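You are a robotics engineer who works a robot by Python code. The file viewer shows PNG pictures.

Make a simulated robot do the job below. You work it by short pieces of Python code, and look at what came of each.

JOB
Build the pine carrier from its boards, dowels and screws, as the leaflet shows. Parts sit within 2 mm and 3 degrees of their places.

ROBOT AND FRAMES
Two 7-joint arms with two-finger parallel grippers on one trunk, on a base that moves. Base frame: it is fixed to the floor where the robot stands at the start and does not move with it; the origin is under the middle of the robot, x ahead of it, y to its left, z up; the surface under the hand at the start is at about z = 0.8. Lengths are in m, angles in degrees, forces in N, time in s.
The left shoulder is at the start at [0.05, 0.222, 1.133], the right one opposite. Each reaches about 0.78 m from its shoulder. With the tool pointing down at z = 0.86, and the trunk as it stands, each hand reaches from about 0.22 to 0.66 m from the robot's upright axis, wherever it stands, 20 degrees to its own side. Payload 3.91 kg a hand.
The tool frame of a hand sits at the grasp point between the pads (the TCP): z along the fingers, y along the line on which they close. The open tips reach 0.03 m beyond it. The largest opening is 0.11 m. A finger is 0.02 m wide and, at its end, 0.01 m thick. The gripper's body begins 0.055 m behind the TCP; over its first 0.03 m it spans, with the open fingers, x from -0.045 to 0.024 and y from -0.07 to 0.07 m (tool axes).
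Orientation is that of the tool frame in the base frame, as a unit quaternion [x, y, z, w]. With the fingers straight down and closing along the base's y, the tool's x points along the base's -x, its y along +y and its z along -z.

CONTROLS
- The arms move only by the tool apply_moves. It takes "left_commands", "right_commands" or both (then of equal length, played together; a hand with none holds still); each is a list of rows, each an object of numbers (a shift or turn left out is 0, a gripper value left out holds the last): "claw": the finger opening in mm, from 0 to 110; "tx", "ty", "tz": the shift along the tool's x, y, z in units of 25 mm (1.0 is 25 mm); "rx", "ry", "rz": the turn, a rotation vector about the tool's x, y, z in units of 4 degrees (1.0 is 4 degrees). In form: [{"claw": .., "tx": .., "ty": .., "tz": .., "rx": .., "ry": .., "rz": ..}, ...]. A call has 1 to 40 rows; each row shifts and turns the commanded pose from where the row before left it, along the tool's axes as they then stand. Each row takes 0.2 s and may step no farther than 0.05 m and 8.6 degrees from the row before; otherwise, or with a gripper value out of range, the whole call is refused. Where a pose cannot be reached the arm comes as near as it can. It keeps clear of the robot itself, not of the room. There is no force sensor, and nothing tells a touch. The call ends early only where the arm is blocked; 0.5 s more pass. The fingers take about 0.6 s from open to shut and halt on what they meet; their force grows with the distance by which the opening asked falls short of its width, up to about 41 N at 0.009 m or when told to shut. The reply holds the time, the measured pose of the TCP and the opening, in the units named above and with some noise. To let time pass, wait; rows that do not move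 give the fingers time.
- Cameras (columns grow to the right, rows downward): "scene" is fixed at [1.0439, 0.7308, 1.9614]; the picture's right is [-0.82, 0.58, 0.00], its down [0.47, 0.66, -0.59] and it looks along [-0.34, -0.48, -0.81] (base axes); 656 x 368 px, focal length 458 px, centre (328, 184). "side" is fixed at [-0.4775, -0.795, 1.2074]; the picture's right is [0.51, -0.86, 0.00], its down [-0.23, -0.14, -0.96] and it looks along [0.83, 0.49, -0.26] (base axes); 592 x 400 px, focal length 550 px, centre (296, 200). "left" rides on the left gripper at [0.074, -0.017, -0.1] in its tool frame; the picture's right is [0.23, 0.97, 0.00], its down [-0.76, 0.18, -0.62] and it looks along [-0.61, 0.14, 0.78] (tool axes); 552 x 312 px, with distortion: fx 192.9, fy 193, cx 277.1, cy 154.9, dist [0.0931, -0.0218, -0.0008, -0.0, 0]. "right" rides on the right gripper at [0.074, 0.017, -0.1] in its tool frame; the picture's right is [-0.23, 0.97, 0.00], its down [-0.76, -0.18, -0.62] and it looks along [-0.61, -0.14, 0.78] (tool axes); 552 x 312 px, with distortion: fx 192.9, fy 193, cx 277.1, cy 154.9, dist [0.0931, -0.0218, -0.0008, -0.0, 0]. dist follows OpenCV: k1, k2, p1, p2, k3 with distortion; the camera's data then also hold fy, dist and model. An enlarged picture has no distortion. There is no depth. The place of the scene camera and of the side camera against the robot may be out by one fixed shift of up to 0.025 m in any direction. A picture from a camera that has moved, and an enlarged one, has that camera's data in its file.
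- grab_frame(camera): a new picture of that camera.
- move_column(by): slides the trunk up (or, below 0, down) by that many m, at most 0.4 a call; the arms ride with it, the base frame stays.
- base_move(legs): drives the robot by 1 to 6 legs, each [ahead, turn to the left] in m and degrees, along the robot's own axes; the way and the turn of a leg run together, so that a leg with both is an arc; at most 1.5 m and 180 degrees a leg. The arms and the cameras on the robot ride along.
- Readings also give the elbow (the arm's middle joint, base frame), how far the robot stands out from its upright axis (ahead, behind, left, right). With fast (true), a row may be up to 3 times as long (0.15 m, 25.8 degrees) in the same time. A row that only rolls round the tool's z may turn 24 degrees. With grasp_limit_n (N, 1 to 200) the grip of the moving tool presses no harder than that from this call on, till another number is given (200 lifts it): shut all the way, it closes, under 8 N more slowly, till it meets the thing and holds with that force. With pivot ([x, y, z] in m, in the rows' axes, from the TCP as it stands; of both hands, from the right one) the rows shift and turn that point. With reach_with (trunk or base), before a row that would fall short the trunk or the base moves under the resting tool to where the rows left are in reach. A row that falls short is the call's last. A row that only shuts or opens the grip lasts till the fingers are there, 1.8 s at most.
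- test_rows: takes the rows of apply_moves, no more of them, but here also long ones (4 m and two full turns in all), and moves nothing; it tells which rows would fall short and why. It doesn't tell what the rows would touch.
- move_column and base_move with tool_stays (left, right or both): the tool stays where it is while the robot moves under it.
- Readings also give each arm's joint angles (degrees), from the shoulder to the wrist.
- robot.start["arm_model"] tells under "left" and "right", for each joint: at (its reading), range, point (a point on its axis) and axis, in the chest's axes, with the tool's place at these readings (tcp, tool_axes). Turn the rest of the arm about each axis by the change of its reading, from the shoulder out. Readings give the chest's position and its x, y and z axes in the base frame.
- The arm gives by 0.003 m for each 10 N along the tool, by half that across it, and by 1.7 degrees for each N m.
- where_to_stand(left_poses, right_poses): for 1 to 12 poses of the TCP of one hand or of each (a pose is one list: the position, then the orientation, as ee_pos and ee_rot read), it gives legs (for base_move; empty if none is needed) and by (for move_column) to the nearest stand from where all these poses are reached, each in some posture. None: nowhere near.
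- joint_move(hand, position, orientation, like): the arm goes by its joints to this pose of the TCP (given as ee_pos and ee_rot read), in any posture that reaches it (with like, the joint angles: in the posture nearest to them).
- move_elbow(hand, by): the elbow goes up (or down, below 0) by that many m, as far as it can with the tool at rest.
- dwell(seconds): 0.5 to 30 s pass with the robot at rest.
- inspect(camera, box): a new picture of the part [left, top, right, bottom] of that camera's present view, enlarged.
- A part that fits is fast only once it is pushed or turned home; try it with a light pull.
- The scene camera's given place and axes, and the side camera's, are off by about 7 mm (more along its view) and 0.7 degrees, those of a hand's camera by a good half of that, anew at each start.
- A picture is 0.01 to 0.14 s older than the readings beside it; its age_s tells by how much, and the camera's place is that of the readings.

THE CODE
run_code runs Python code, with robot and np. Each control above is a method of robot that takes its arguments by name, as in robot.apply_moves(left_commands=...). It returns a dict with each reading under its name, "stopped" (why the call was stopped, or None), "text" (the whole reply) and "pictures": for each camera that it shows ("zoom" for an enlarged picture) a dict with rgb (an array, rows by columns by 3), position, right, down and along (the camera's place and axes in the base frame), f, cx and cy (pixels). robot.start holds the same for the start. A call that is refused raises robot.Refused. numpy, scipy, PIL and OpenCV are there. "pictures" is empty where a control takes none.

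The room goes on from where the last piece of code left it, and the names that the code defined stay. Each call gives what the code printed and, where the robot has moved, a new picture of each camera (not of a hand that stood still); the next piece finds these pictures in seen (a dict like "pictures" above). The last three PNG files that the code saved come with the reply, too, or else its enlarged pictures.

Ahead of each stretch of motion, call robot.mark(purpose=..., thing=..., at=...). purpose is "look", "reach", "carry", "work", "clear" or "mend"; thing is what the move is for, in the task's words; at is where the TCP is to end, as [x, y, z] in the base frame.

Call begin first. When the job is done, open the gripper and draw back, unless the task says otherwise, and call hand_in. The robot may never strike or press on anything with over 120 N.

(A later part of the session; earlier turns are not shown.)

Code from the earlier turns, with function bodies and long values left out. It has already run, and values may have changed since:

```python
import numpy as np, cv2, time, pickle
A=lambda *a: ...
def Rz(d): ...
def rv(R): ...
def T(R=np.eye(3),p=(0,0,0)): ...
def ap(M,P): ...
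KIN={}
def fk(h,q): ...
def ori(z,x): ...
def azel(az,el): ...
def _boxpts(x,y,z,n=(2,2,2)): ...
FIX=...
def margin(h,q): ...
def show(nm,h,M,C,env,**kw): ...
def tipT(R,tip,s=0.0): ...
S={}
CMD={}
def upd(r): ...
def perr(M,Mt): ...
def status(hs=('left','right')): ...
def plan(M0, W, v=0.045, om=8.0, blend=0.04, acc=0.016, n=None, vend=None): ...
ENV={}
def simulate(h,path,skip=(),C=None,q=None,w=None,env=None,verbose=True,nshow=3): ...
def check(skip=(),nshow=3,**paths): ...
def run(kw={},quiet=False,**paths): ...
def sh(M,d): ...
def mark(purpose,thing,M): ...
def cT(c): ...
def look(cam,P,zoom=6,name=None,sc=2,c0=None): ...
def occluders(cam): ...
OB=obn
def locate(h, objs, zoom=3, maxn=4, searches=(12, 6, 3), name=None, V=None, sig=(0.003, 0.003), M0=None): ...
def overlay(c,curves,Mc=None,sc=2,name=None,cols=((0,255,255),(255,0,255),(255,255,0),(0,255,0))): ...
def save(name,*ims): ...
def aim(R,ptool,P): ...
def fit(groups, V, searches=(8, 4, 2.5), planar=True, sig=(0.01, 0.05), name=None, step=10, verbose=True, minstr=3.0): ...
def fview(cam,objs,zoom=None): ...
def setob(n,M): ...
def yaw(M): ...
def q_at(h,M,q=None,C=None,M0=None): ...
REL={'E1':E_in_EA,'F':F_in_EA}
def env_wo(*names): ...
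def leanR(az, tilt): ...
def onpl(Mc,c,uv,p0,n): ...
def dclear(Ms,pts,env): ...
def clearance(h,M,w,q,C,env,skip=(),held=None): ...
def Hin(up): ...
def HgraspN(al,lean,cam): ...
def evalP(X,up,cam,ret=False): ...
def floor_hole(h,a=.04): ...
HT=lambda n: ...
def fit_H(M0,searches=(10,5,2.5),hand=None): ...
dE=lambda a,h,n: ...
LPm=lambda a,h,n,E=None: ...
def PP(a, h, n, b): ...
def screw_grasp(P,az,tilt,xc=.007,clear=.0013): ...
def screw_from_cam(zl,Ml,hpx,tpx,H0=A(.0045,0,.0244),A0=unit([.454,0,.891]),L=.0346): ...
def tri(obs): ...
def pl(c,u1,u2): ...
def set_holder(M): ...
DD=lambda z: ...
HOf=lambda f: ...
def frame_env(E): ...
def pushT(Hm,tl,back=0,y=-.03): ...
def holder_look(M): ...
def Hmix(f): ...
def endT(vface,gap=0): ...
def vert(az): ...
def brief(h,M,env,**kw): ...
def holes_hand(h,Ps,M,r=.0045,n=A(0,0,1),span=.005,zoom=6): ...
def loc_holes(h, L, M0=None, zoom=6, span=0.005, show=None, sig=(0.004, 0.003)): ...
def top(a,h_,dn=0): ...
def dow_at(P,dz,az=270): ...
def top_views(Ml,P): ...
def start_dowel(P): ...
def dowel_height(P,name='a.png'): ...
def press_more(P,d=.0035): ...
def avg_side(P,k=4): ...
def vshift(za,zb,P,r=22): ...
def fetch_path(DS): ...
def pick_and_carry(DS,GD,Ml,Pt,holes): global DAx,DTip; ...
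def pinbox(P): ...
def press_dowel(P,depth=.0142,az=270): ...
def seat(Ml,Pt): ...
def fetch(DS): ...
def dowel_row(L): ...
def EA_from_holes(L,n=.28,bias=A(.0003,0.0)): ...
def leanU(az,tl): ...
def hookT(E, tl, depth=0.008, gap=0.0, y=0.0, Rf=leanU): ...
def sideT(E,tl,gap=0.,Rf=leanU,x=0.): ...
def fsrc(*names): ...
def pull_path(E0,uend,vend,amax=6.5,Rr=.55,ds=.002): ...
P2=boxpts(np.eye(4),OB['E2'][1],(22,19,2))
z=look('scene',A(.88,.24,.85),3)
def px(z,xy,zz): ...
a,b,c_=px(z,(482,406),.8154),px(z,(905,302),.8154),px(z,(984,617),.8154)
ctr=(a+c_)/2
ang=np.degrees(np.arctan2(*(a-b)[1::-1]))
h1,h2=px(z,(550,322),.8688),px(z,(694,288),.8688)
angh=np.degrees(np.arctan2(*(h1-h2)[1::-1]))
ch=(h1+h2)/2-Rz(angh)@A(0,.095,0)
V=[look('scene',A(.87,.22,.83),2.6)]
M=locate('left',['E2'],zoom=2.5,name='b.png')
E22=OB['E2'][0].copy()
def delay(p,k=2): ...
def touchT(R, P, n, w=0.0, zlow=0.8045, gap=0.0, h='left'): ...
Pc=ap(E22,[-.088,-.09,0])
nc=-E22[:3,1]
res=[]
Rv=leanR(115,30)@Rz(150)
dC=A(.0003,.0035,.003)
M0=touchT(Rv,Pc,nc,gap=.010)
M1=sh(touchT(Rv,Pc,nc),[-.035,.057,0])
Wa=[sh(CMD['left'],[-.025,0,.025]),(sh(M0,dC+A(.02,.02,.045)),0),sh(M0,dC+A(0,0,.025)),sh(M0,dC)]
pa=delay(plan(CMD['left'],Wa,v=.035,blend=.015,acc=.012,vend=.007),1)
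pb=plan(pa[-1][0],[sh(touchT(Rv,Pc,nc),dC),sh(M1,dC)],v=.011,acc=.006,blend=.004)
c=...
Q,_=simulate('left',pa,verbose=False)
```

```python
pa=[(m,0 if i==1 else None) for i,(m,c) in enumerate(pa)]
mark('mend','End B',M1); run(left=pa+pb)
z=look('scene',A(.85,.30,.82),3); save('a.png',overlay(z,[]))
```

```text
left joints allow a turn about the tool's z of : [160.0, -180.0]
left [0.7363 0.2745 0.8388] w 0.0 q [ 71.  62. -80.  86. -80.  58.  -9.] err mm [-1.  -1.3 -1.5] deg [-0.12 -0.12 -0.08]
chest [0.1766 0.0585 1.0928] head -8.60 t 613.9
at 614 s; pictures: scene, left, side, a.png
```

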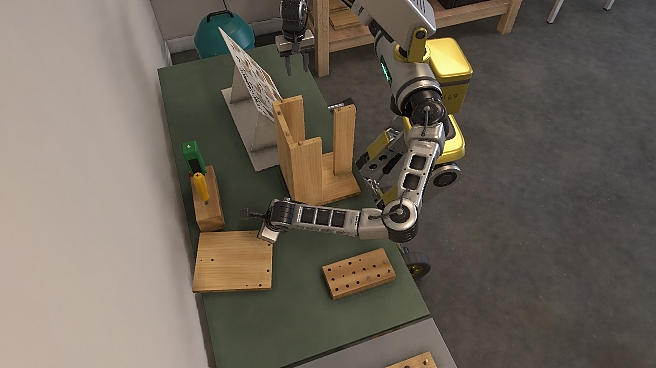

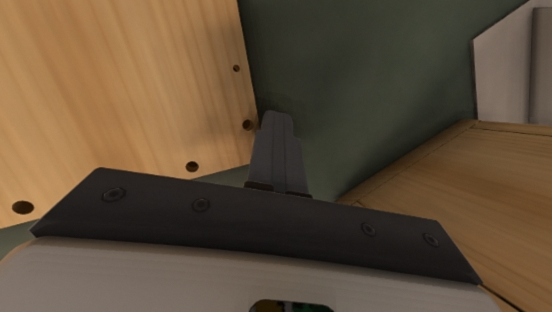

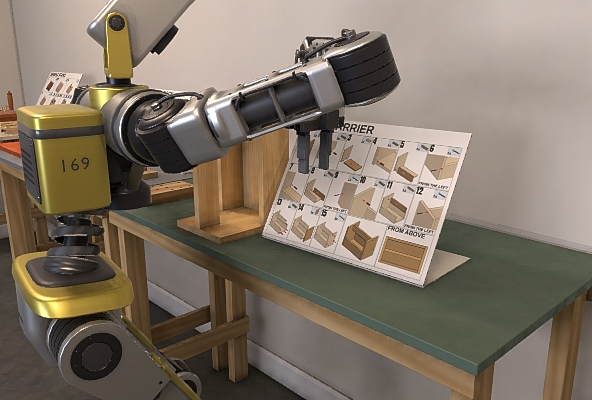

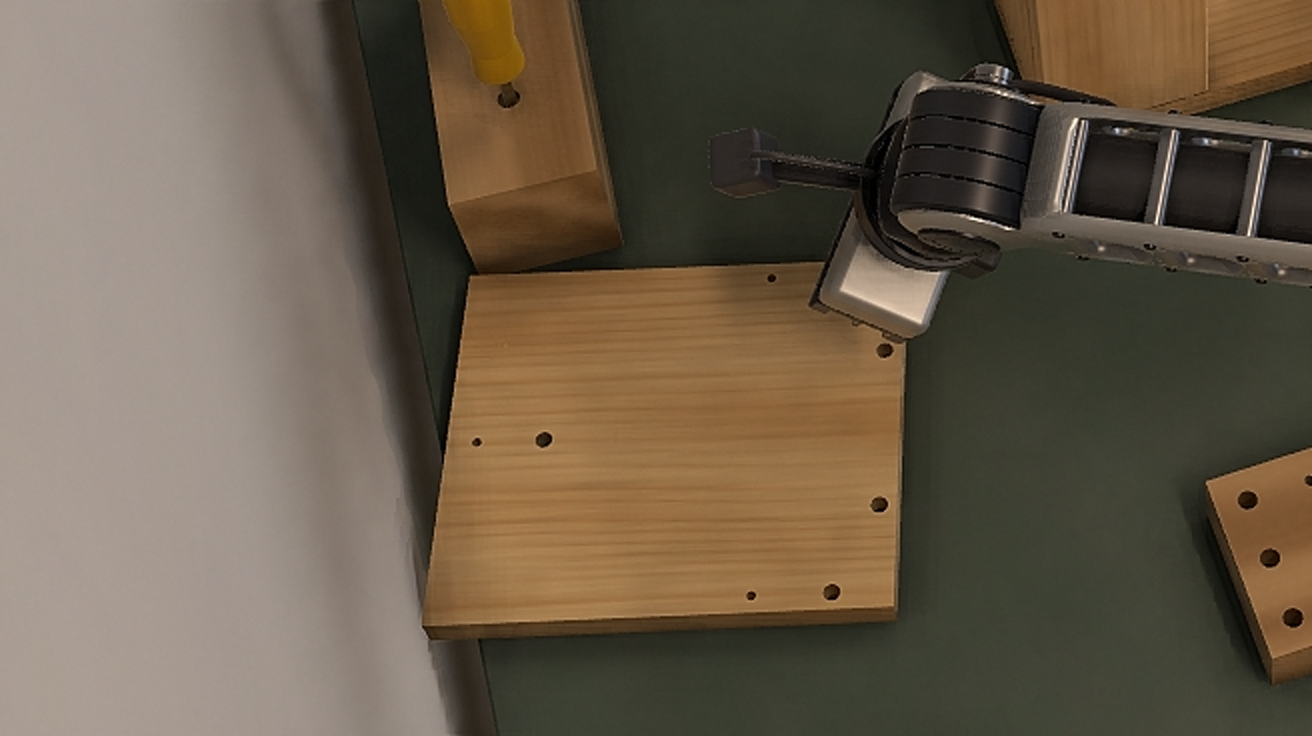

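```python
a,b,c_=px(z,(470,276),.8154),px(z,(424,626),.8154),px(z,(896,607),.8154); print(a,b,c_)
ctr=(a+c_)/2; ang=np.degrees(np.arctan2(*(b-c_)[1::-1])); setob('E2',T(Rz(ang),[ctr[0],ctr[1],.8076]))
V=[fview('scene',['E2'],4)]; fit([['E2']],V,searches=(8,4,2.5),name='a.png'); E23=OB['E2'][0].copy(); print(E23[:3,3],yaw(E23),ap(E23,[[.105,.09,0],[.105,-.09,0]]))
def hook_ok(E,tl,d,y,w):
    Mh=hookT(E,tl,d,.001,y); q=q_at('left',Mh); e=np.linalg.norm((S['C']@fk('left',q)[0])[:3,3]-Mh[:3,3]); cl=clearance('left',Mh,w,q,S['C'],env_wo('E2','bench'))
    print(tl,d,y,w,np.degrees(q).round(),'%.1f'%(e*1e3),cl[:4])
for tl in (36,42,48):
    for y,w in ((-.03,.06),(-.025,.07),(-.02,.06)): hook_ok(E23,tl,.006,y,w)
```

```text
[0.9246 0.2177 0.8154] [0.9756 0.3901 0.8154] [0.775  0.4514 0.8154]
fit ['E2'] moved mm [ 0.54 -0.49  0.  ] deg [-0.   -0.    0.14] n 101 sd [0.1 0.  0.  0.  0.  0.6]
   med px 0.09, share within 1 px 0.87
[0.8503 0.3341 0.8076] -16.853411710733923 [[0.9769 0.3897 0.8076]
 [0.9247 0.2175 0.8076]]
36 0.006 -0.03 0.06 [ 78.  23. -80.  23. -92.  46. -12.] 0.0 [(0.0037, 'tip', 'wall'), (0.0095, 'body', 'holder'), (0.0287, 'elbow', 'S2'), (0.0355, 'body', 'yellow')]
36 0.006 -0.025 0.07 [ 78.  23. -80.  20. -91.  46. -15.] 0.0 [(0.0008, 'tip', 'wall'), (0.0144, 'body', 'holder'), (0.0239, 'elbow', 'S2'), (0.0404, 'body', 'yellow')]
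36 0.006 -0.02 0.06 [ 78.  21. -79.  17. -89.  47. -18.] 0.0 [(0.0008, 'tip', 'wall'), (0.0168, 'elbow', 'S2'), (0.0192, 'body', 'holder'), (0.0454, 'body', 'yellow')]
42 0.006 -0.03 0.06 [ 75.  31. -81.  37. -96.  39.  -4.] 0.0 [(0.0039, 'tip', 'wall'), (0.0107, 'body', 'holder'), (0.0374, 'body', 'yellow'), (0.0637, 'fore', 'S2')]
42 0.006 -0.025 0.07 [ 75.  30. -81.  35. -95.  39.  -6.] 0.0 [(0.001, 'tip', 'wall'), (0.0152, 'body', 'holder'), (0.0422, 'body', 'yellow'), (0.0653, 'elbow', 'S2')]
42 0.006 -0.02 0.06 [ 75.  30. -80.  34. -94.  39.  -8.] 0.0 [(0.001, 'tip', 'wall'), (0.019, 'body', 'holder'), (0.0471, 'body', 'yellow'), (0.0637, 'elbow', 'S2')]
48 0.006 -0.03 0.06 [  73.   35.  -81.   44. -101.   31.    2.] 0.0 [(0.0041, 'tip', 'wall'), (0.009, 'body', 'holder'), (0.0392, 'body', 'yellow'), (0.0727, 'fore', 'S2')]
48 0.006 -0.025 0.07 [ 73.  35. -81.  43. -99.  31.   0.] 0.0 [(0.0012, 'tip', 'wall'), (0.0134, 'body', 'holder'), (0.044, 'body', 'yellow'), (0.0749, 'fore', 'S2')]
48 0.006 -0.02 0.06 [ 73.  35. -80.  42. -98.  31.  -2.] 0.0 [(0.0012, 'tip', 'wall'), (0.018, 'body', 'holder'), (0.0489, 'body', 'yellow'), (0.0771, 'fore', 'S2')]
at 614 s; pictures: a.png
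```

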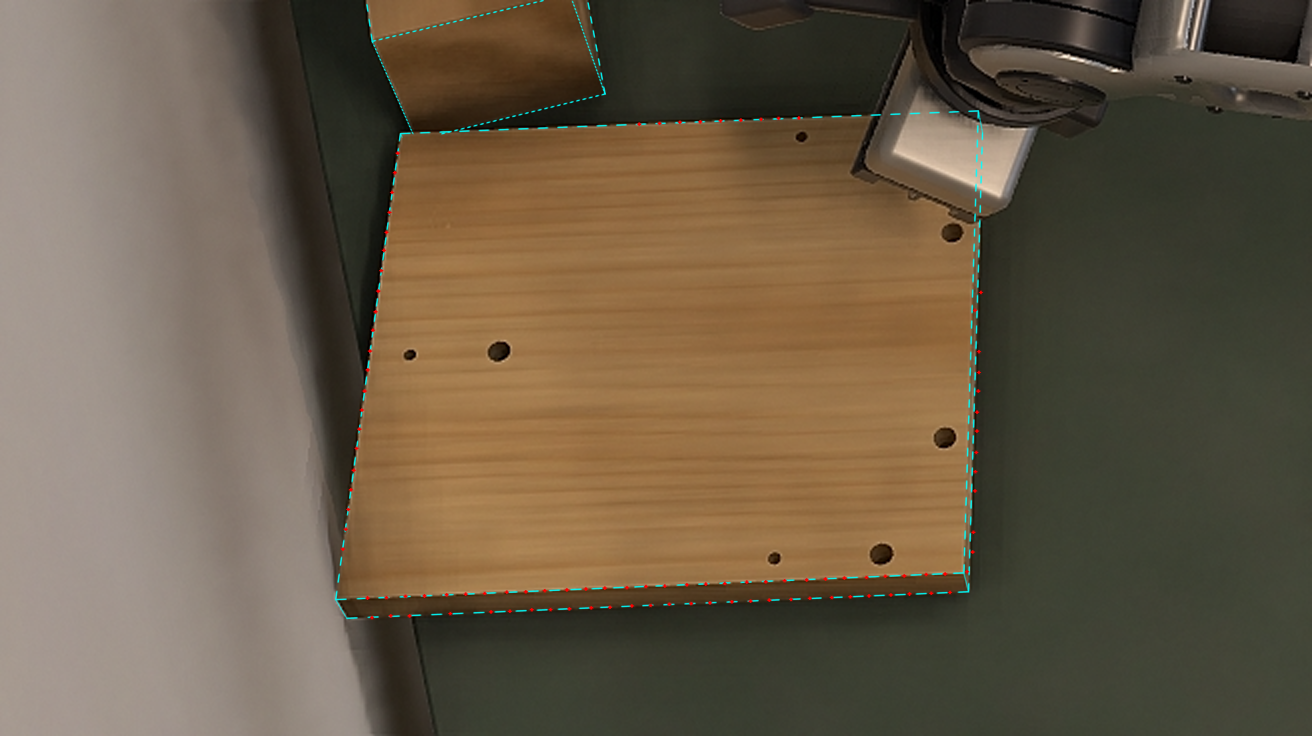

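```python
ENV['wall']=(T(p=[.977+.1,0,1.25]),A(.2,4,2.5))
dC=A(.0005,.004,.0045)
Mh=hookT(E23,43,.006,.001,-.027); Mpre=Mh@T(p=[.002,0,-.02])
Wa=[sh(CMD['left'],[0,-.002,.04]),(sh(Mpre,dC+A(-.035,.015,.025)),56),sh(Mpre,dC)]
pa=delay(plan(CMD['left'],Wa,v=.035,blend=.015,acc=.012,vend=.008),2)
for i,(m,c) in enumerate(pa): print(i,m[:3,3].round(4),c)
check(left=pa,nshow=6)
mark('reach','End B',Mh); run(left=pa)
M=locate('left',['E2'],zoom=2.5,name='a.png'); print('true-CMD',perr(M,CMD['left'])); print('true-Mpre',perr(M,Mpre))
```

```text
0 [0.7373 0.2752 0.8513] None
1 [0.7387 0.2744 0.873 ] None
2 [0.7674 0.2793 0.881 ] None
3 [0.7988 0.2852 0.8817] None
4 [0.8303 0.291  0.8823] 56
5 [0.8618 0.2969 0.883 ] None
6 [0.8905 0.3002 0.8812] None
7 [0.9087 0.2944 0.8707] None
8 [0.92   0.2896 0.8627] None
9 [0.9256 0.2872 0.8587] None
left 10 rows; ik err 0.0 mm; limit margin (45, 4, 9); q end [  76.   37.  -81.   47. -100.   40.    2.] clear [(3, 'tip', 'E2', 0), (14, 'tip', 'wall', 9), (18, 'tip', 'bench', 0), (24, 'body', 'holder', 9), (32, 'tip', 'holder', 4), (35, 'body', 'S2', 0)]
arm gap (0.362, 'upper', 'cam', 9)
test_rows: every row is in reach 
left joints allow a turn about the tool's z of : [170.0, -170.0]
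left [0.923  0.2878 0.8536] w 55.7 q [  75.   37.  -79.   47. -101.   40.    2.] err mm [-2.6  0.6 -5.1] deg [-0.08  0.34 -0.07]
chest [0.177  0.0588 1.0927] head -8.59 t 616.3
locate left seen-read mm [ 1.51 -2.13 -0.58] deg [-0.03 -0.02  0.08] n 49 med 0.05 sd [0.97 1.38 2.5  2.93 2.85 0.87]
true-CMD (array([-1.0567, -1.577 , -5.6364]), array([-0.1089,  0.3206,  0.007 ]))
true-Mpre (array([-0.5567,  2.423 , -1.1364]), array([-0.1089,  0.3206,  0.007 ]))
at 616 s; pictures: scene, left, side, a.png
```

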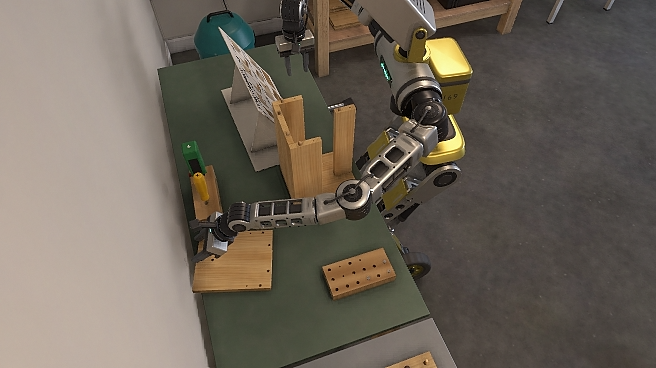

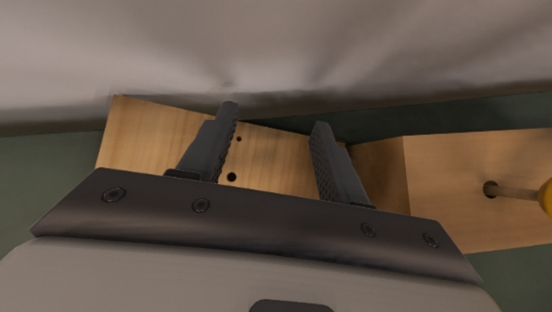

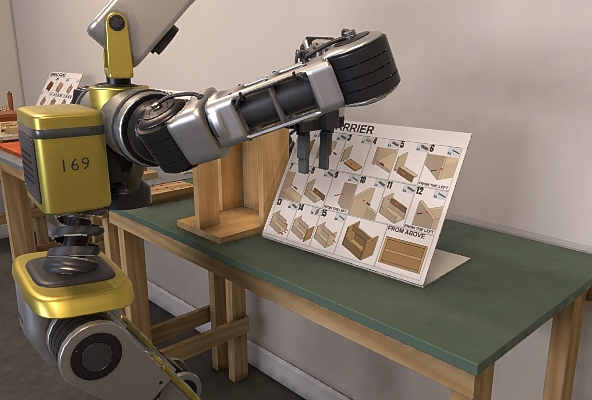

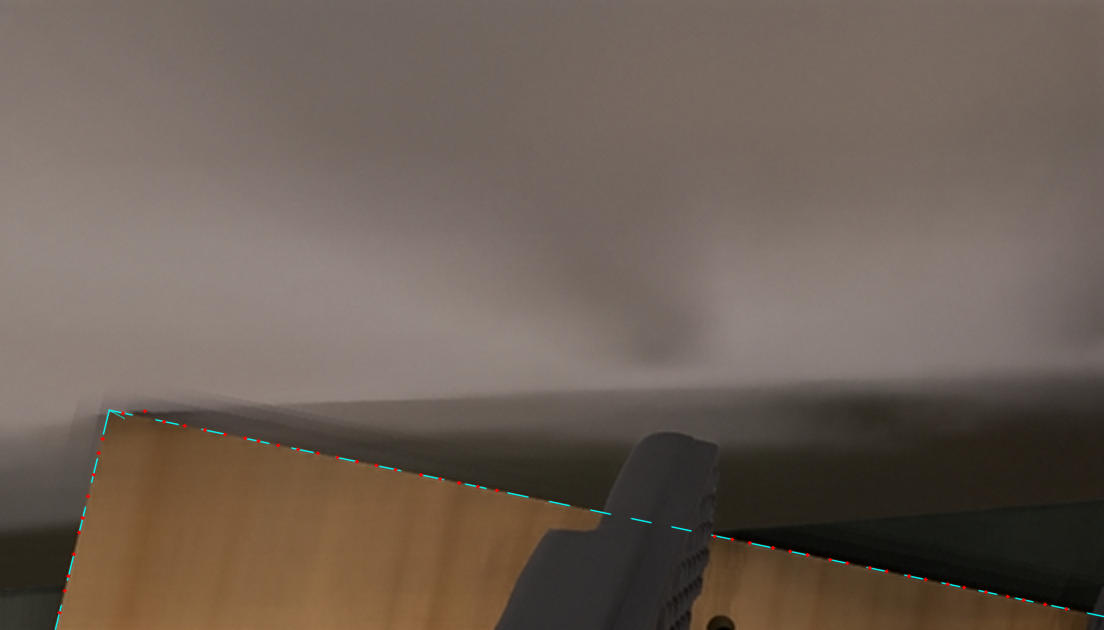

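```python
def steer(E0,prog,ds=.002):
    # prog: list of (length, heading change deg); board pulled along -x
    x,y,a=E0[0,3],E0[1,3],yaw(E0); out=[E0]; ss=[0]
    for L,da in prog:
        n=int(round(L/ds))
        for i in range(n):
            a+=da/n; x-=ds*np.cos(np.radians(a)); y-=ds*np.sin(np.radians(a)); out.append(T(Rz(a),[x,y,.8076])); ss.append(ss[-1]+ds)
    return out,A(ss)
EP,ss=steer(E23,[(.008,0),(.076,13.5)])
Ws=[sh(hookT(E,np.interp(s,[0,.085],[43,36]),np.interp(s,[0,.04],[.006,.008]),np.interp(s,[0,.01],[.001,0]),np.interp(s,[.004,.05],[-.027,.005])),[.001,.0016,np.interp(s,[0,.08],[.0055,.0035])]) for E,s in list(zip(EP,ss))[::3]]
pb=plan(CMD['left'],[Ws[0]],v=.009,acc=.006,vend=.004); pc=plan(Ws[0],Ws[1:],v=.012,acc=.005,blend=.004)
check(left=pb+pc,skip=('E2',),nshow=5)
mark('carry','End B',Ws[-1]); run(left=pb+pc)
setob('E2',EP[-1]); z=look('scene',EP[-1][:3,3],3); save('a.png',overlay(z,[ap(EP[-1],_boxpts((-.5,.5),(-.5,.5),(.5,.5),(10,10,1))*OB['E2'][1])]))
```

```text
left 14 rows; ik err 0.0 mm; limit margin (36, 4, 3); q end [  75.   50.  -84.   65. -113.   48.   28.] clear [(2, 'tip', 'wall', 3), (11, 'tip', 'bench', 12), (15, 'body', 'holder', 3), (42, 'body', 'yellow', 3), (68, 'fore', 'S2', 3)]
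arm gap (0.354, 'upper', 'cam', 3)
test_rows: every row is in reach 
left joints allow a turn about the tool's z of : [200.0, -150.0]
left [0.8707 0.3486 0.8387] w 55.7 q [  77.   50.  -88.   65. -111.   47.   28.] err mm [ 0.3 -1.5 -2.3] deg [ 0.08  0.03 -0.43]
chest [0.1766 0.0577 1.0879] head -8.59 t 619.5
at 619 s; pictures: scene, left, side, a.png
```

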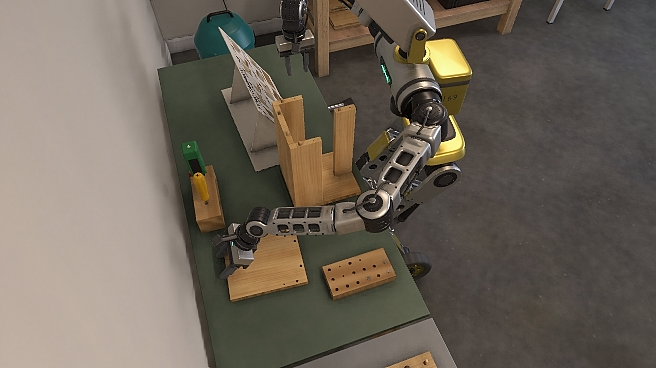

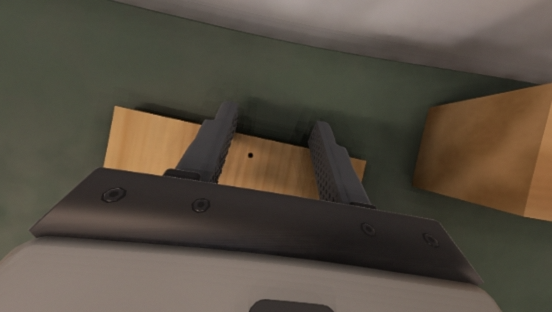

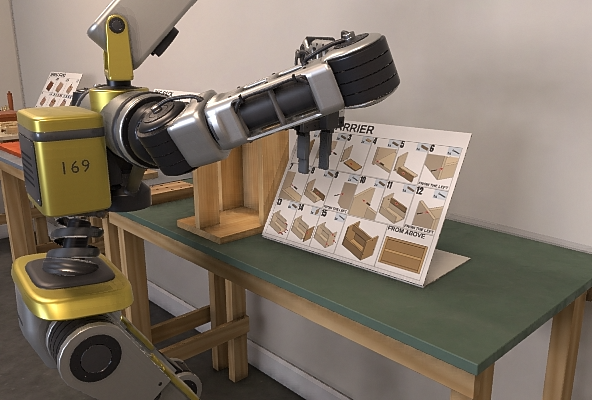

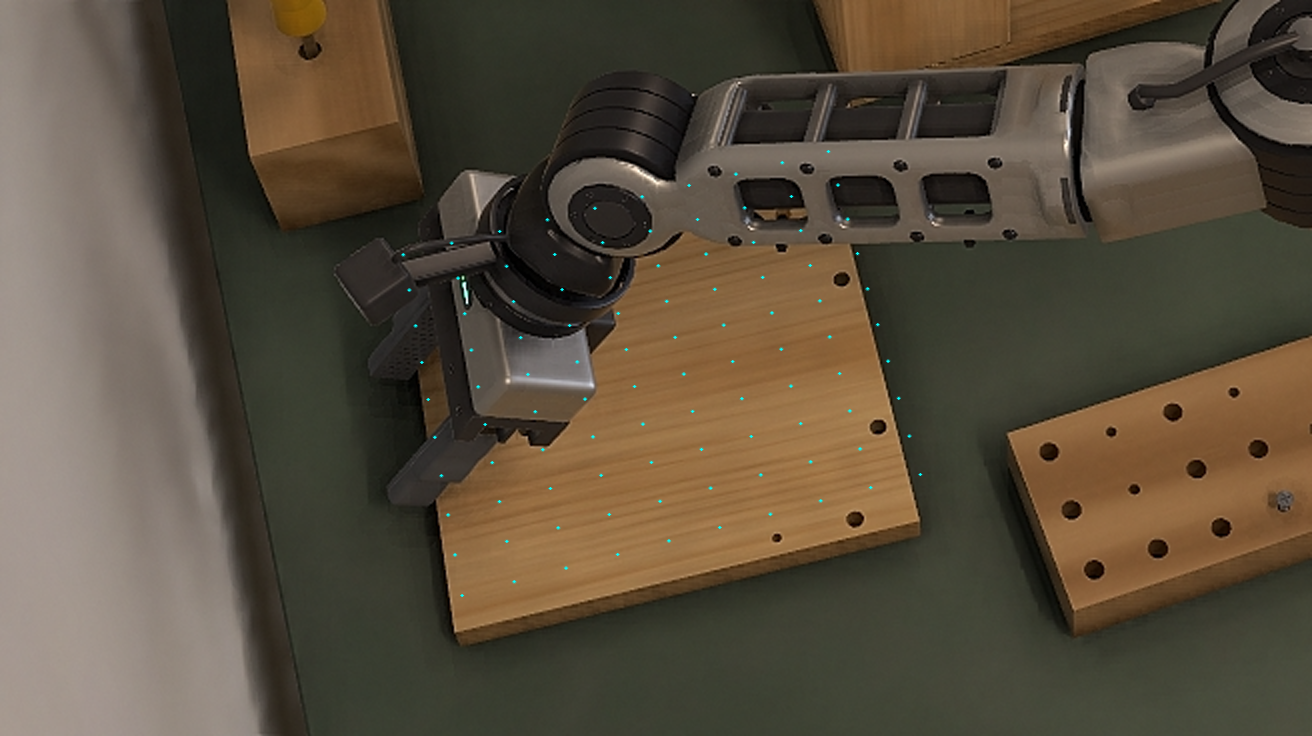

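```python
b,c_=px(z,(456,632),.8154),px(z,(919,520),.8154)
ang=np.degrees(np.arctan2(*(b-c_)[1::-1])); ctr=(b+c_)/2-Rz(ang)@A(0,.09,0); setob('E2',T(Rz(ang),[ctr[0],ctr[1],.8076]))
V=[fview('scene',['E2'],4)]; fit([['E2']],V,searches=(8,4,2.5),name='a.png'); E24=OB['E2'][0].copy(); print(E24[:3,3],yaw(E24),ap(E24,[[-.105,.09,0],[-.105,-.09,0]]))
M=locate('left',['E2'],zoom=2.5); print('true-CMD',perr(M,CMD['left'])); print('hand vs hook',perr(M,hookT(E24,36,.008,0,0)))
print([ (k,OB[k][0][:3,3].round(4),round(yaw(OB[k][0]),1)) for k in OB if k not in REL])
```

```text
fit ['E2'] moved mm [0.22 0.15 0.  ] deg [-0.   -0.   -0.06] n 86 sd [0.1 0.  0.  0.  0.  0.6]
   med px 0.07, share within 1 px 1.00
[0.7726 0.3684 0.8076] -4.866626330120106 [[0.6756 0.467  0.8076]
 [0.6604 0.2876 0.8076]]
locate left seen-read mm [ 0.63 -1.66 -0.97] deg [-0.01  0.   -0.01] n 38 med 0.03 sd [0.23 1.58 2.55 2.99 2.9  0.82]
true-CMD (array([ 0.9366, -3.1751, -3.3003]), array([ 0.073 ,  0.0319, -0.4357]))
hand vs hook (array([ -2.2431, -12.8867,   0.186 ]), array([ 0.0672, -0.0511,  1.0775]))
[('E2', array([0.7726, 0.3684, 0.8076]), np.float64(-4.9)), ('B', array([0.537 , 0.4919, 0.8152]), np.float64(-0.1)), ('HO', array([0.8815, 0.1189, 0.8344]), np.float64(-3.1))]
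at 619 s; pictures: a.png
```

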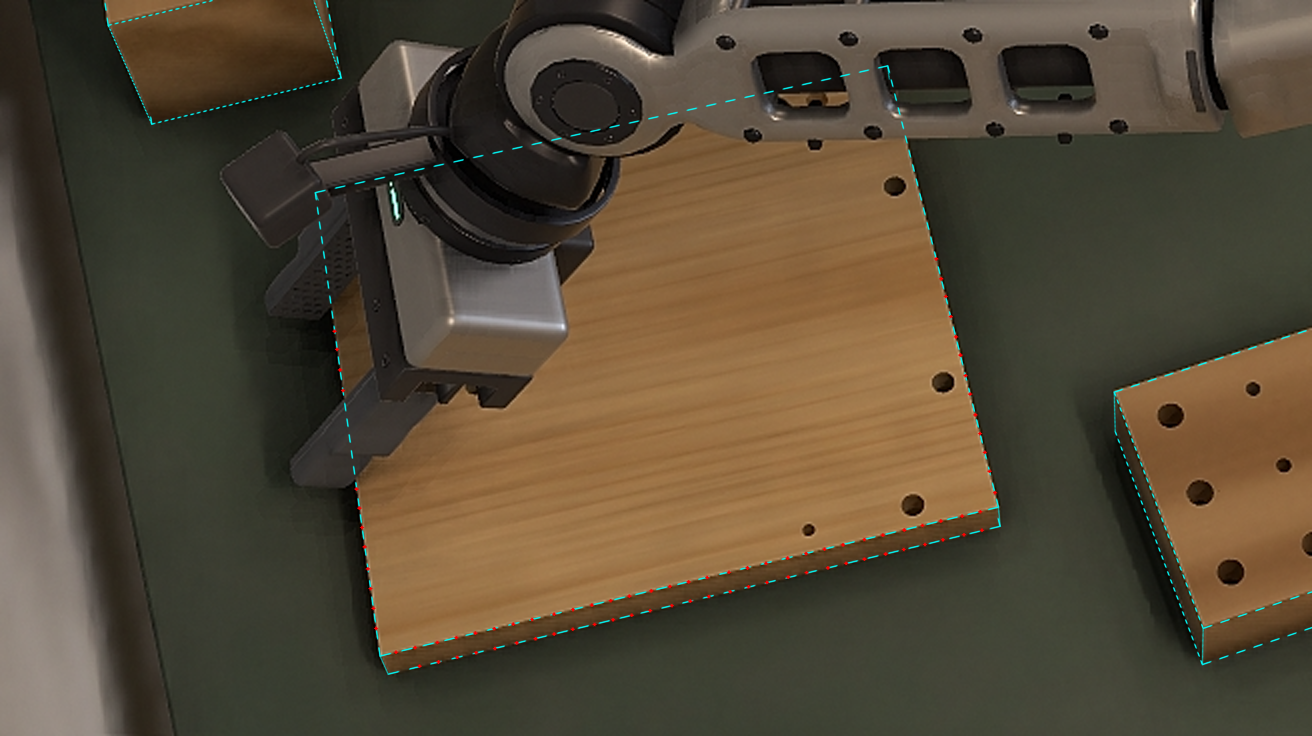

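```python
dC=A(-.0005,.0025,.003); Rs=leanU(180,34)
Pl=ap(E24,[-.034,.09,0])
def sideO(P,gap): return sh(aim(Rs,[-.01,.028+.01,.03],[P[0],P[1]+gap,.8045]),dC)
print(Rs.round(2))
Wa=[sh(CMD['left'],[.003,0,.026]),sh(sideO(Pl,.009),[0,0,.028]),sideO(Pl,.009)]
pa=plan(CMD['left'],Wa,v=.035,blend=.012,acc=.012,vend=.007)
pb=plan(pa[-1][0],[sideO(Pl,-.0275)],v=.010,acc=.006,vend=.004)
for i,(m,c) in enumerate(pa): print(i,m[:3,3].round(4),c,clearance('left',sh(m,-dC),.056,None,S['C'],{'E2':ENV['E2']})[0])
check(left=pa+pb,skip=('E2',),nshow=5)
```

```text
[[ 0.83 -0.    0.56]
 [ 0.   -1.   -0.  ]
 [ 0.56  0.   -0.83]]
0 [0.8716 0.3501 0.8518] None (0.0056, 'tip', 'E2')
1 [0.8659 0.3589 0.867 ] None (0.0184, 'tip', 'E2')
2 [0.8454 0.3831 0.8668] None (0.0182, 'tip', 'E2')
3 [0.8249 0.4073 0.8667] None (0.018, 'tip', 'E2')
4 [0.8043 0.4315 0.8665] None (0.0178, 'tip', 'E2')
5 [0.7838 0.4557 0.8663] None (0.0176, 'tip', 'E2')
6 [0.7633 0.4799 0.8662] None (0.0174, 'tip', 'E2')
7 [0.7469 0.4993 0.866 ] None (0.0172, 'tip', 'E2')
8 [0.7376 0.5103 0.857 ] None (0.012, 'tip', 'E2')
9 [0.7374 0.5105 0.8443] None (0.0088, 'tip', 'E2')
10 [0.7374 0.5105 0.838 ] None (0.0084, 'tip', 'E2')
left 16 rows; ik err 0.0 mm; limit margin (52, 4, 15); q end [  74.   82.  -89.   92. -109.   44.   28.] clear [(8, 'tip', 'bench', 10), (40, 'box', 'pins', 10), (43, 'box', 'block', 10), (74, 'body', 'holder', 0), (78, 'tip', 'wall', 0)]
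arm gap (0.383, 'upper', 'cam', 0)
test_rows: every row is in reach
at 619 s; pictures: scene, side
```

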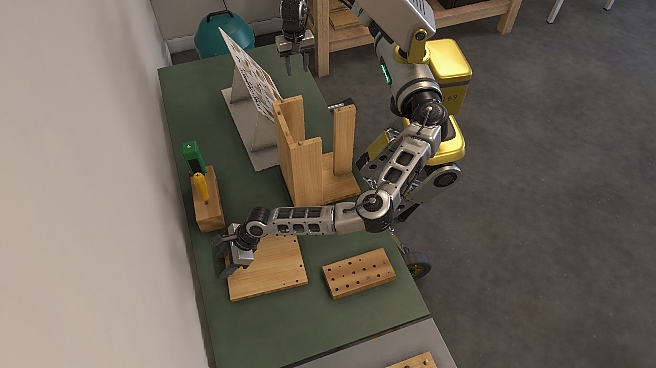

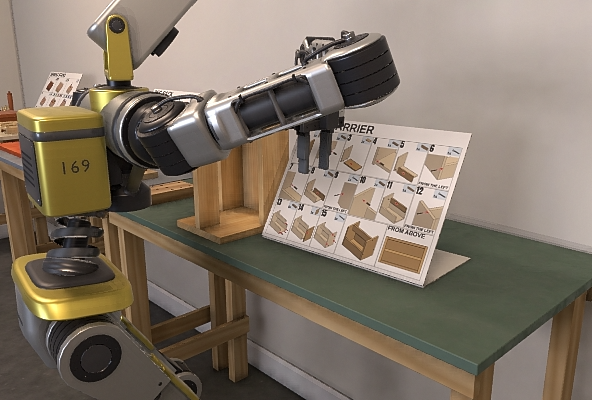

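```python
mark('work','End B',pb[-1][0]); run(left=pa+pb)
setob('E2',T(Rz(-1),[.772,.343,.8076])); V=[fview('scene',['E2'],4)]; fit([['E2']],V,searches=(25,10,4,2.5),name='a.png'); E25=OB['E2'][0].copy(); print(E25[:3,3],yaw(E25),ap(E25,[[-.105,.09,0],[-.105,-.09,0]]))
```

```text
left joints allow a turn about the tool's z of : [200.0, -140.0]
left [0.7369 0.4735 0.8329] w 55.6 q [  70.   82.  -86.   92. -110.   44.   28.] err mm [-0.5 -0.5 -5.1] deg [ 0.28  0.1  -0.09]
chest [0.1767 0.0579 1.0879] head -8.60 t 623.0
fit ['E2'] moved mm [ 5.12 -0.12  0.  ] deg [-0.    0.   -0.14] n 84 sd [0.1 0.  0.  0.  0.  0.6]
   med px 0.07, share within 1 px 1.00
[0.7771 0.3429 0.8076] -1.1412236048358477 [[0.6739 0.4349 0.8076]
 [0.6704 0.255  0.8076]]
at 623 s; pictures: scene, left, side, a.png
```

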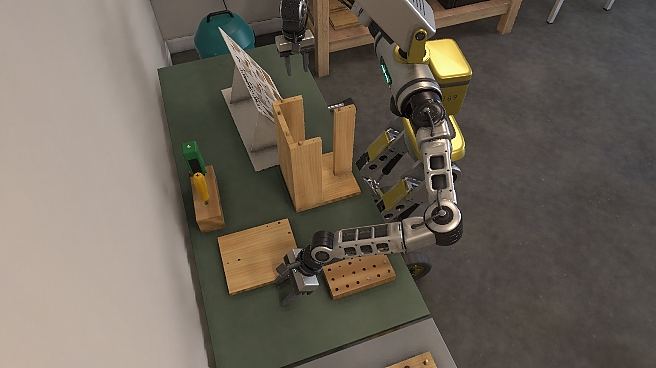

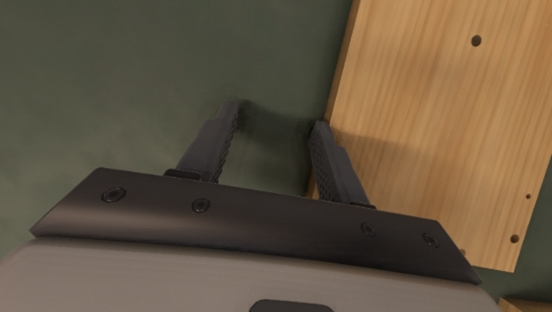

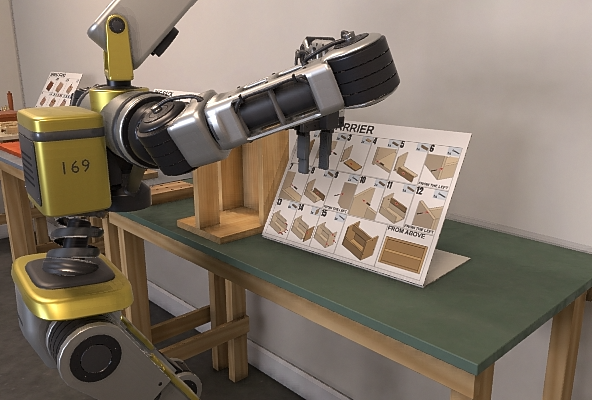

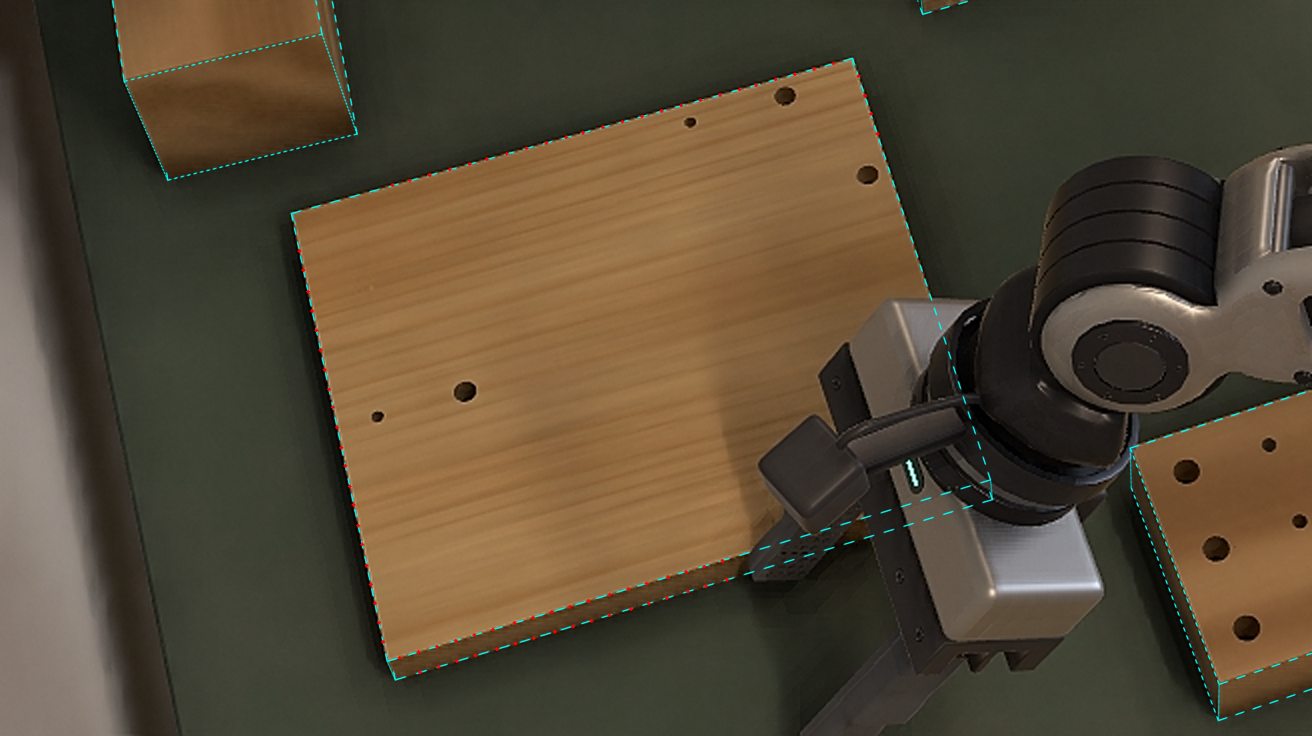

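```python
print(np.degrees(KIN['left']['lim']).round().tolist(),np.degrees(KIN['right']['lim']).round().tolist(),S['trunk'])
Ctop=sh(S['C'],[0,0,1.2301-S['C'][2,3]])
Eend=T(np.eye(3),[.453,.342,.8076]); envp=dict(ENV); envp['E2']=(Eend,OB['E2'][1])
def pinchT(E,az=0,y=0.,depth=.038,side=1):
    z=azel(az,0); return E@tipT(ori(z,side*azel(az+90,0)),[-.105+depth,y,0])
for C,nm in ((S['C'],'low'),(Ctop,'top')):
    for az in (0,-20,-35):
        for side in (1,-1):
            show('%s az %d side %d'%(nm,az,side),'left',pinchT(Eend,az,0,.036,side),C,envp,w=.045,k=2)
```

```text
[[-66.0, 170.0], [-23.0, 147.0], [-147.0, 147.0], [2.0, 144.0], [-164.0, 164.0], [-115.0, 115.0], [-172.0, 172.0]] [[-66.0, 170.0], [-23.0, 147.0], [-147.0, 147.0], [2.0, 144.0], [-164.0, 164.0], [-115.0, 115.0], [-172.0, 172.0]] [-0.332, 0.15]
low az 0 side 1 left 
    0.032 [ -50.   69.  -57.  125.   74.   99. -141.] (0.049, 'body', 'E2') elbow [0.21 0.55 1.  ]
    0.026 [ -53.   68.  -53.  125. -107.  -97.   39.] (0.049, 'body', 'E2') elbow [0.21 0.55 1.  ]
low az 0 side -1 left 
    0.011 [-46.  70. -61. 125.  75. 100.  38.] (0.0108, 'cam', 'torso') elbow [0.22 0.55 1.  ]
    0.011 [-40.  71. -68. 125.  76. 103.  38.] (0.0108, 'cam', 'torso') elbow [0.23 0.55 0.99]
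low az -20 side 1 left 
    0.020 [  21.   80. -135.  120.   72.  105. -134.] (0.0354, 'body', 'E2') elbow [0.31 0.56 1.02]
    0.020 [  22.   80. -136.  120.   72.  105. -134.] (0.0354, 'body', 'E2') elbow [0.31 0.56 1.02]
low az -20 side -1 left 
    0.018 [  24.   79. -138.  120.   72.  106.   46.] (0.0285, 'box', 'E2') elbow [0.32 0.55 1.02]
    0.013 [  26.   79. -140.  120.   72.  106.   46.] (0.0285, 'box', 'E2') elbow [0.32 0.55 1.02]
low az -35 side 1 left 
    0.009 [-61.  -5.  45. 115. 137. -74. 156.] (0.013, 'elbow', 'torso') elbow [0.01 0.3  0.93]
    0.005 [-64.  -2.  42. 115. 139. -72. 154.] (0.0194, 'body', 'E2') elbow [0.   0.31 0.94]
low az -35 side -1 left 
    -0.029 [-52. -13.  54. 115. 127. -84. -15.] (-0.0289, 'elbow', 'torso') elbow [0.03 0.26 0.9 ]
    -0.040 [-49. -15.  58. 115. -55.  87. 167.] (-0.0405, 'elbow', 'torso') elbow [0.04 0.24 0.89]
top az 0 side 1 left 
    0.048 [ -40.   46.  -52.   91. -109.  -88.   55.] (0.0477, 'wrist', 'thigh') elbow [0.16 0.49 1.06]
    0.048 [ -42.   45.  -49.   91.   69.   86. -124.] (0.0477, 'wrist', 'thigh') elbow [0.15 0.49 1.06]
top az 0 side -1 left 
    0.006 [-43.  44. -47.  91.  68.  85.  56.] (0.0058, 'cam', 'thigh') elbow [0.15 0.49 1.06]
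    0.006 [-35.  48. -60.  91.  75.  92.  54.] (0.0058, 'cam', 'thigh') elbow [0.18 0.5  1.05]
top az -20 side 1 left 
    0.036 [ -34.   56.  -61.   86. -118.  -86.   65.] (0.0354, 'body', 'E2') elbow [0.2  0.52 1.08]
    0.036 [ -32.   57.  -64.   86. -117.  -87.   64.] (0.0354, 'body', 'E2') elbow [0.21 0.52 1.08]
top az -20 side -1 left 
    0.029 [-34.  56. -60.  86.  62.  86.  65.] (0.0285, 'box', 'E2') elbow [0.2  0.52 1.08]
    0.029 [ -29.   58.  -69.   86. -115.  -89. -116.] (0.0285, 'box', 'E2') elbow [0.22 0.52 1.07]
top az -35 side 1 left 
    0.020 [ -33.   61.  -58.   81.   49.   83. -105.] (0.0194, 'body', 'E2') elbow [0.22 0.53 1.09]
    0.020 [ -33.   61.  -59.   81. -131.  -83.   75.] (0.0194, 'body', 'E2') elbow [0.22 0.53 1.09]
top az -35 side -1 left 
    0.009 [-25.  62. -70.  81.  54.  86.  72.] (0.0084, 'box', 'E2') elbow [0.24 0.53 1.09]
    0.009 [ -17.   63.  -82.   81. -121.  -89. -110.] (0.0084, 'box', 'E2') elbow [0.26 0.53 1.08]
at 623 s; pictures: none, as the robot has not moved
```

```python
dC=A(-.0005,.0025,.0035)
EP,ss=steer(E25,[(.04,1.6),(.03,0),(.03,-.46),(.224,0)]); print(EP[-1][:3,3],dclear(EP[::3],P2,env_wo('E2','bench')))
def hk(E,s,gap=0.): return sh(hookT(E,np.interp(s,[0,.324],[32,17]),.0085,gap,0),dC)
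M0=hk(E25,0,.006)
Wa=[sh(CMD['left'],[0,.006,.036]),(sh(M0,[.004,0,.028]),80),M0]
pa=delay(plan(CMD['left'],Wa,v=.035,blend=.012,acc=.012,vend=.007),2)
k1=np.searchsorted(ss,.12)
pb=plan(M0,[hk(E,s) for E,s in list(zip(EP,ss))[:k1+1:3]],v=.018,acc=.005,blend=.004)
pc=plan(pb[-1][0],[hk(E,s) for E,s in list(zip(EP,ss))[k1+3::3]],v=.022,acc=.006,blend=.004,vend=.004)
for i,(m,c) in enumerate(pa): print(i,m[:3,3].round(4),c,clearance('left',sh(m,-dC),.08,None,S['C'],{'E2':ENV['E2']})[0])
check(left=pa+pb+pc,skip=('E2',),nshow=6)
```

```text
[0.4531 0.3427 0.8076] [(13, 'block'), (16, 'E1'), (17, 'S2'), (27, 'pins')]
0 [0.7374 0.4758 0.8489] None (-0.0005, 'tip', 'E2')
1 [0.7394 0.4776 0.8704] None (0.021, 'tip', 'E2')
2 [0.7629 0.457  0.8732] None (0.0237, 'tip', 'E2')
3 [0.7869 0.4355 0.8724] None (0.0229, 'tip', 'E2')
4 [0.8109 0.4139 0.8716] 80 (0.0221, 'tip', 'E2')
5 [0.8348 0.3924 0.8709] None (0.0213, 'tip', 'E2')
6 [0.8588 0.3708 0.8701] None (0.0205, 'tip', 'E2')
7 [0.878  0.3536 0.8695] None (0.0202, 'tip', 'E2')
8 [0.888  0.3434 0.8603] None (0.0175, 'tip', 'E2')
9 [0.8864 0.3432 0.8475] None (0.0093, 'tip', 'E2')
10 [0.8855 0.3432 0.8411] None (0.0053, 'tip', 'E2')
left 34 rows; ik err 0.0 mm; limit margin (10, 4, 33); q end [  73.   90.  -88.  134. -116.   69.   58.] clear [(10, 'tip', 'bench', 10), (40, 'body', 'S2', 31), (44, 'finger', 'block', 28), (47, 'box', 'pins', 0), (52, 'box', 'block', 0), (54, 'finger', 'pins', 28)]
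arm gap (0.372, 'upper', 'cam', 8)
test_rows: every row is in reach
at 623 s; pictures: scene, side
```

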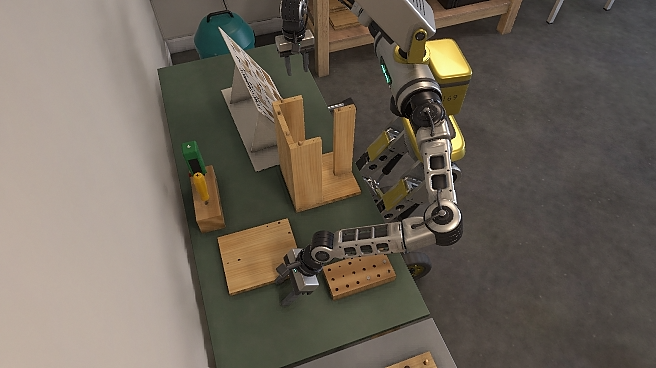

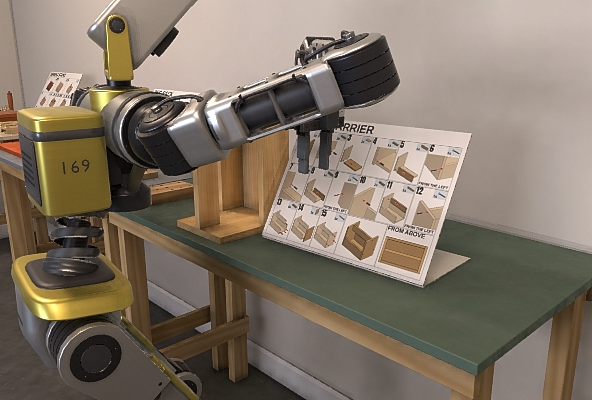

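```python
mark('reach','End B',M0); run(left=pa,quiet=True)
mark('carry','End B',pc[-1][0]); run(left=pb)
setob('E2',EP[k1]); V=[fview('scene',['E2'],3.5)]; fit([['E2']],V,searches=(25,10,4,2.5),name='a.png'); E26=OB['E2'][0].copy(); print(E26[:3,3],yaw(E26),EP[k1][:3,3])
```

```text
left joints allow a turn about the tool's z of : [190.0, -150.0]
left joints allow a turn about the tool's z of : [220.0, -130.0]
left [0.7606 0.3456 0.8377] w 79.6 q [  78.   64.  -89.   94. -115.   60.   45.] err mm [-0.8  0.4 -4. ] deg [ 0.19 -0.14  0.03]
chest [0.1767 0.0589 1.0886] head -8.59 t 627.9
fit ['E2'] moved mm [ 0.51 -0.21 -0.  ] deg [-0.   -0.    0.06] n 57 sd [0.1 0.1 0.  0.  0.  1. ]
   med px 0.13, share within 1 px 1.00
[0.6576 0.3425 0.8076] 0.059401807505828 [0.6571 0.3427 0.8076]
at 628 s; pictures: scene, left, side, a.png
```

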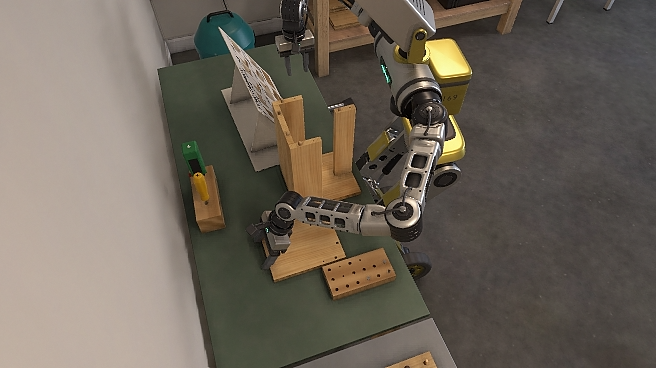

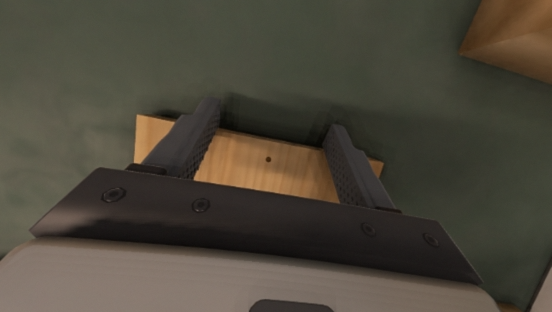

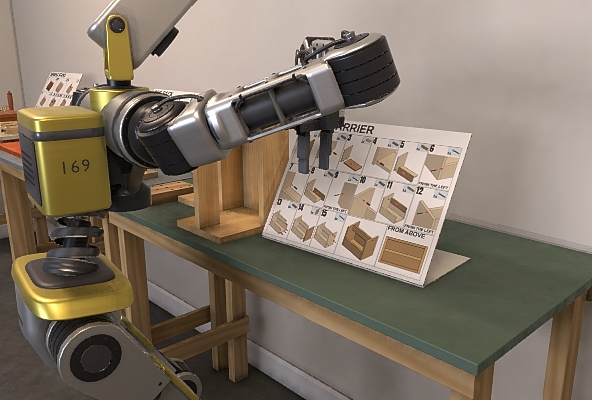

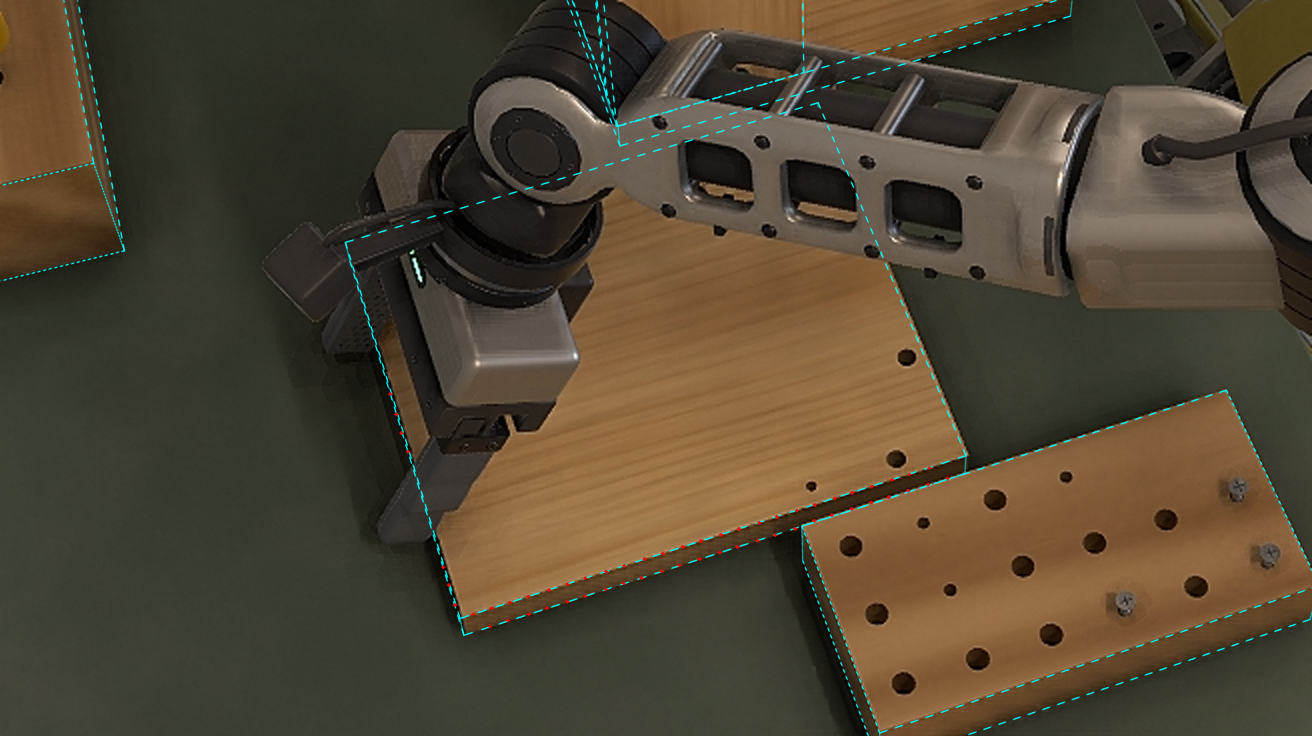

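```python
run(left=pc)
z0=S['C'][2,3]; mark('clear','End B',sh(CMD['left'],[0,0,.14]))
r=upd(robot.move_column(by=.14)); dz=S['C'][2,3]-z0; print(dz)
CMD['left']=sh(CMD['left'],[0,0,dz]); CMD['right']=sh(CMD['right'],[0,0,dz]); status()
setob('E2',EP[-1]); V=[fview('scene',['E2'],3.5)]; fit([['E2']],V,searches=(25,10,4,2.5),name='a.png'); E27=OB['E2'][0].copy(); print(E27[:3,3],yaw(E27))
```

```text
left joints allow a turn about the tool's z of : [230.0, -110.0]
left [0.56   0.3444 0.8385] w 79.6 q [  72.   90.  -88.  134. -116.   69.   58.] err mm [-1.1 -0.8 -3.5] deg [0.09 0.29 0.14]
chest [0.1768 0.0589 1.0887] head -8.60 t 631.0
0.1403000000000001
left [0.5603 0.3447 0.9791] w 79.6 q [  72.   90.  -89.  134. -116.   69.   58.] err mm [-0.7 -0.5 -3.2] deg [0.11 0.3  0.03]
right [ 0.5001 -0.1613  1.1598] w 44.7 q [ 120.   50. -101.  120.  -65.   89.  -30.] err mm [ 0.1 -1.3 -1.6] deg [ 0.22  0.06 -0.39]
chest [0.177  0.0583 1.229 ] head -8.60 t 633.2
fit ['E2'] moved mm [-2.11 -7.05 -0.  ] deg [-0.   -0.    0.07] n 78 sd [0.1 0.1 0.  0.  0.  0.9]
   med px 0.12, share within 1 px 0.81
[0.451  0.3357 0.8076] 0.06614562877546593
at 633 s; pictures: scene, right, left, side, a.png
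```

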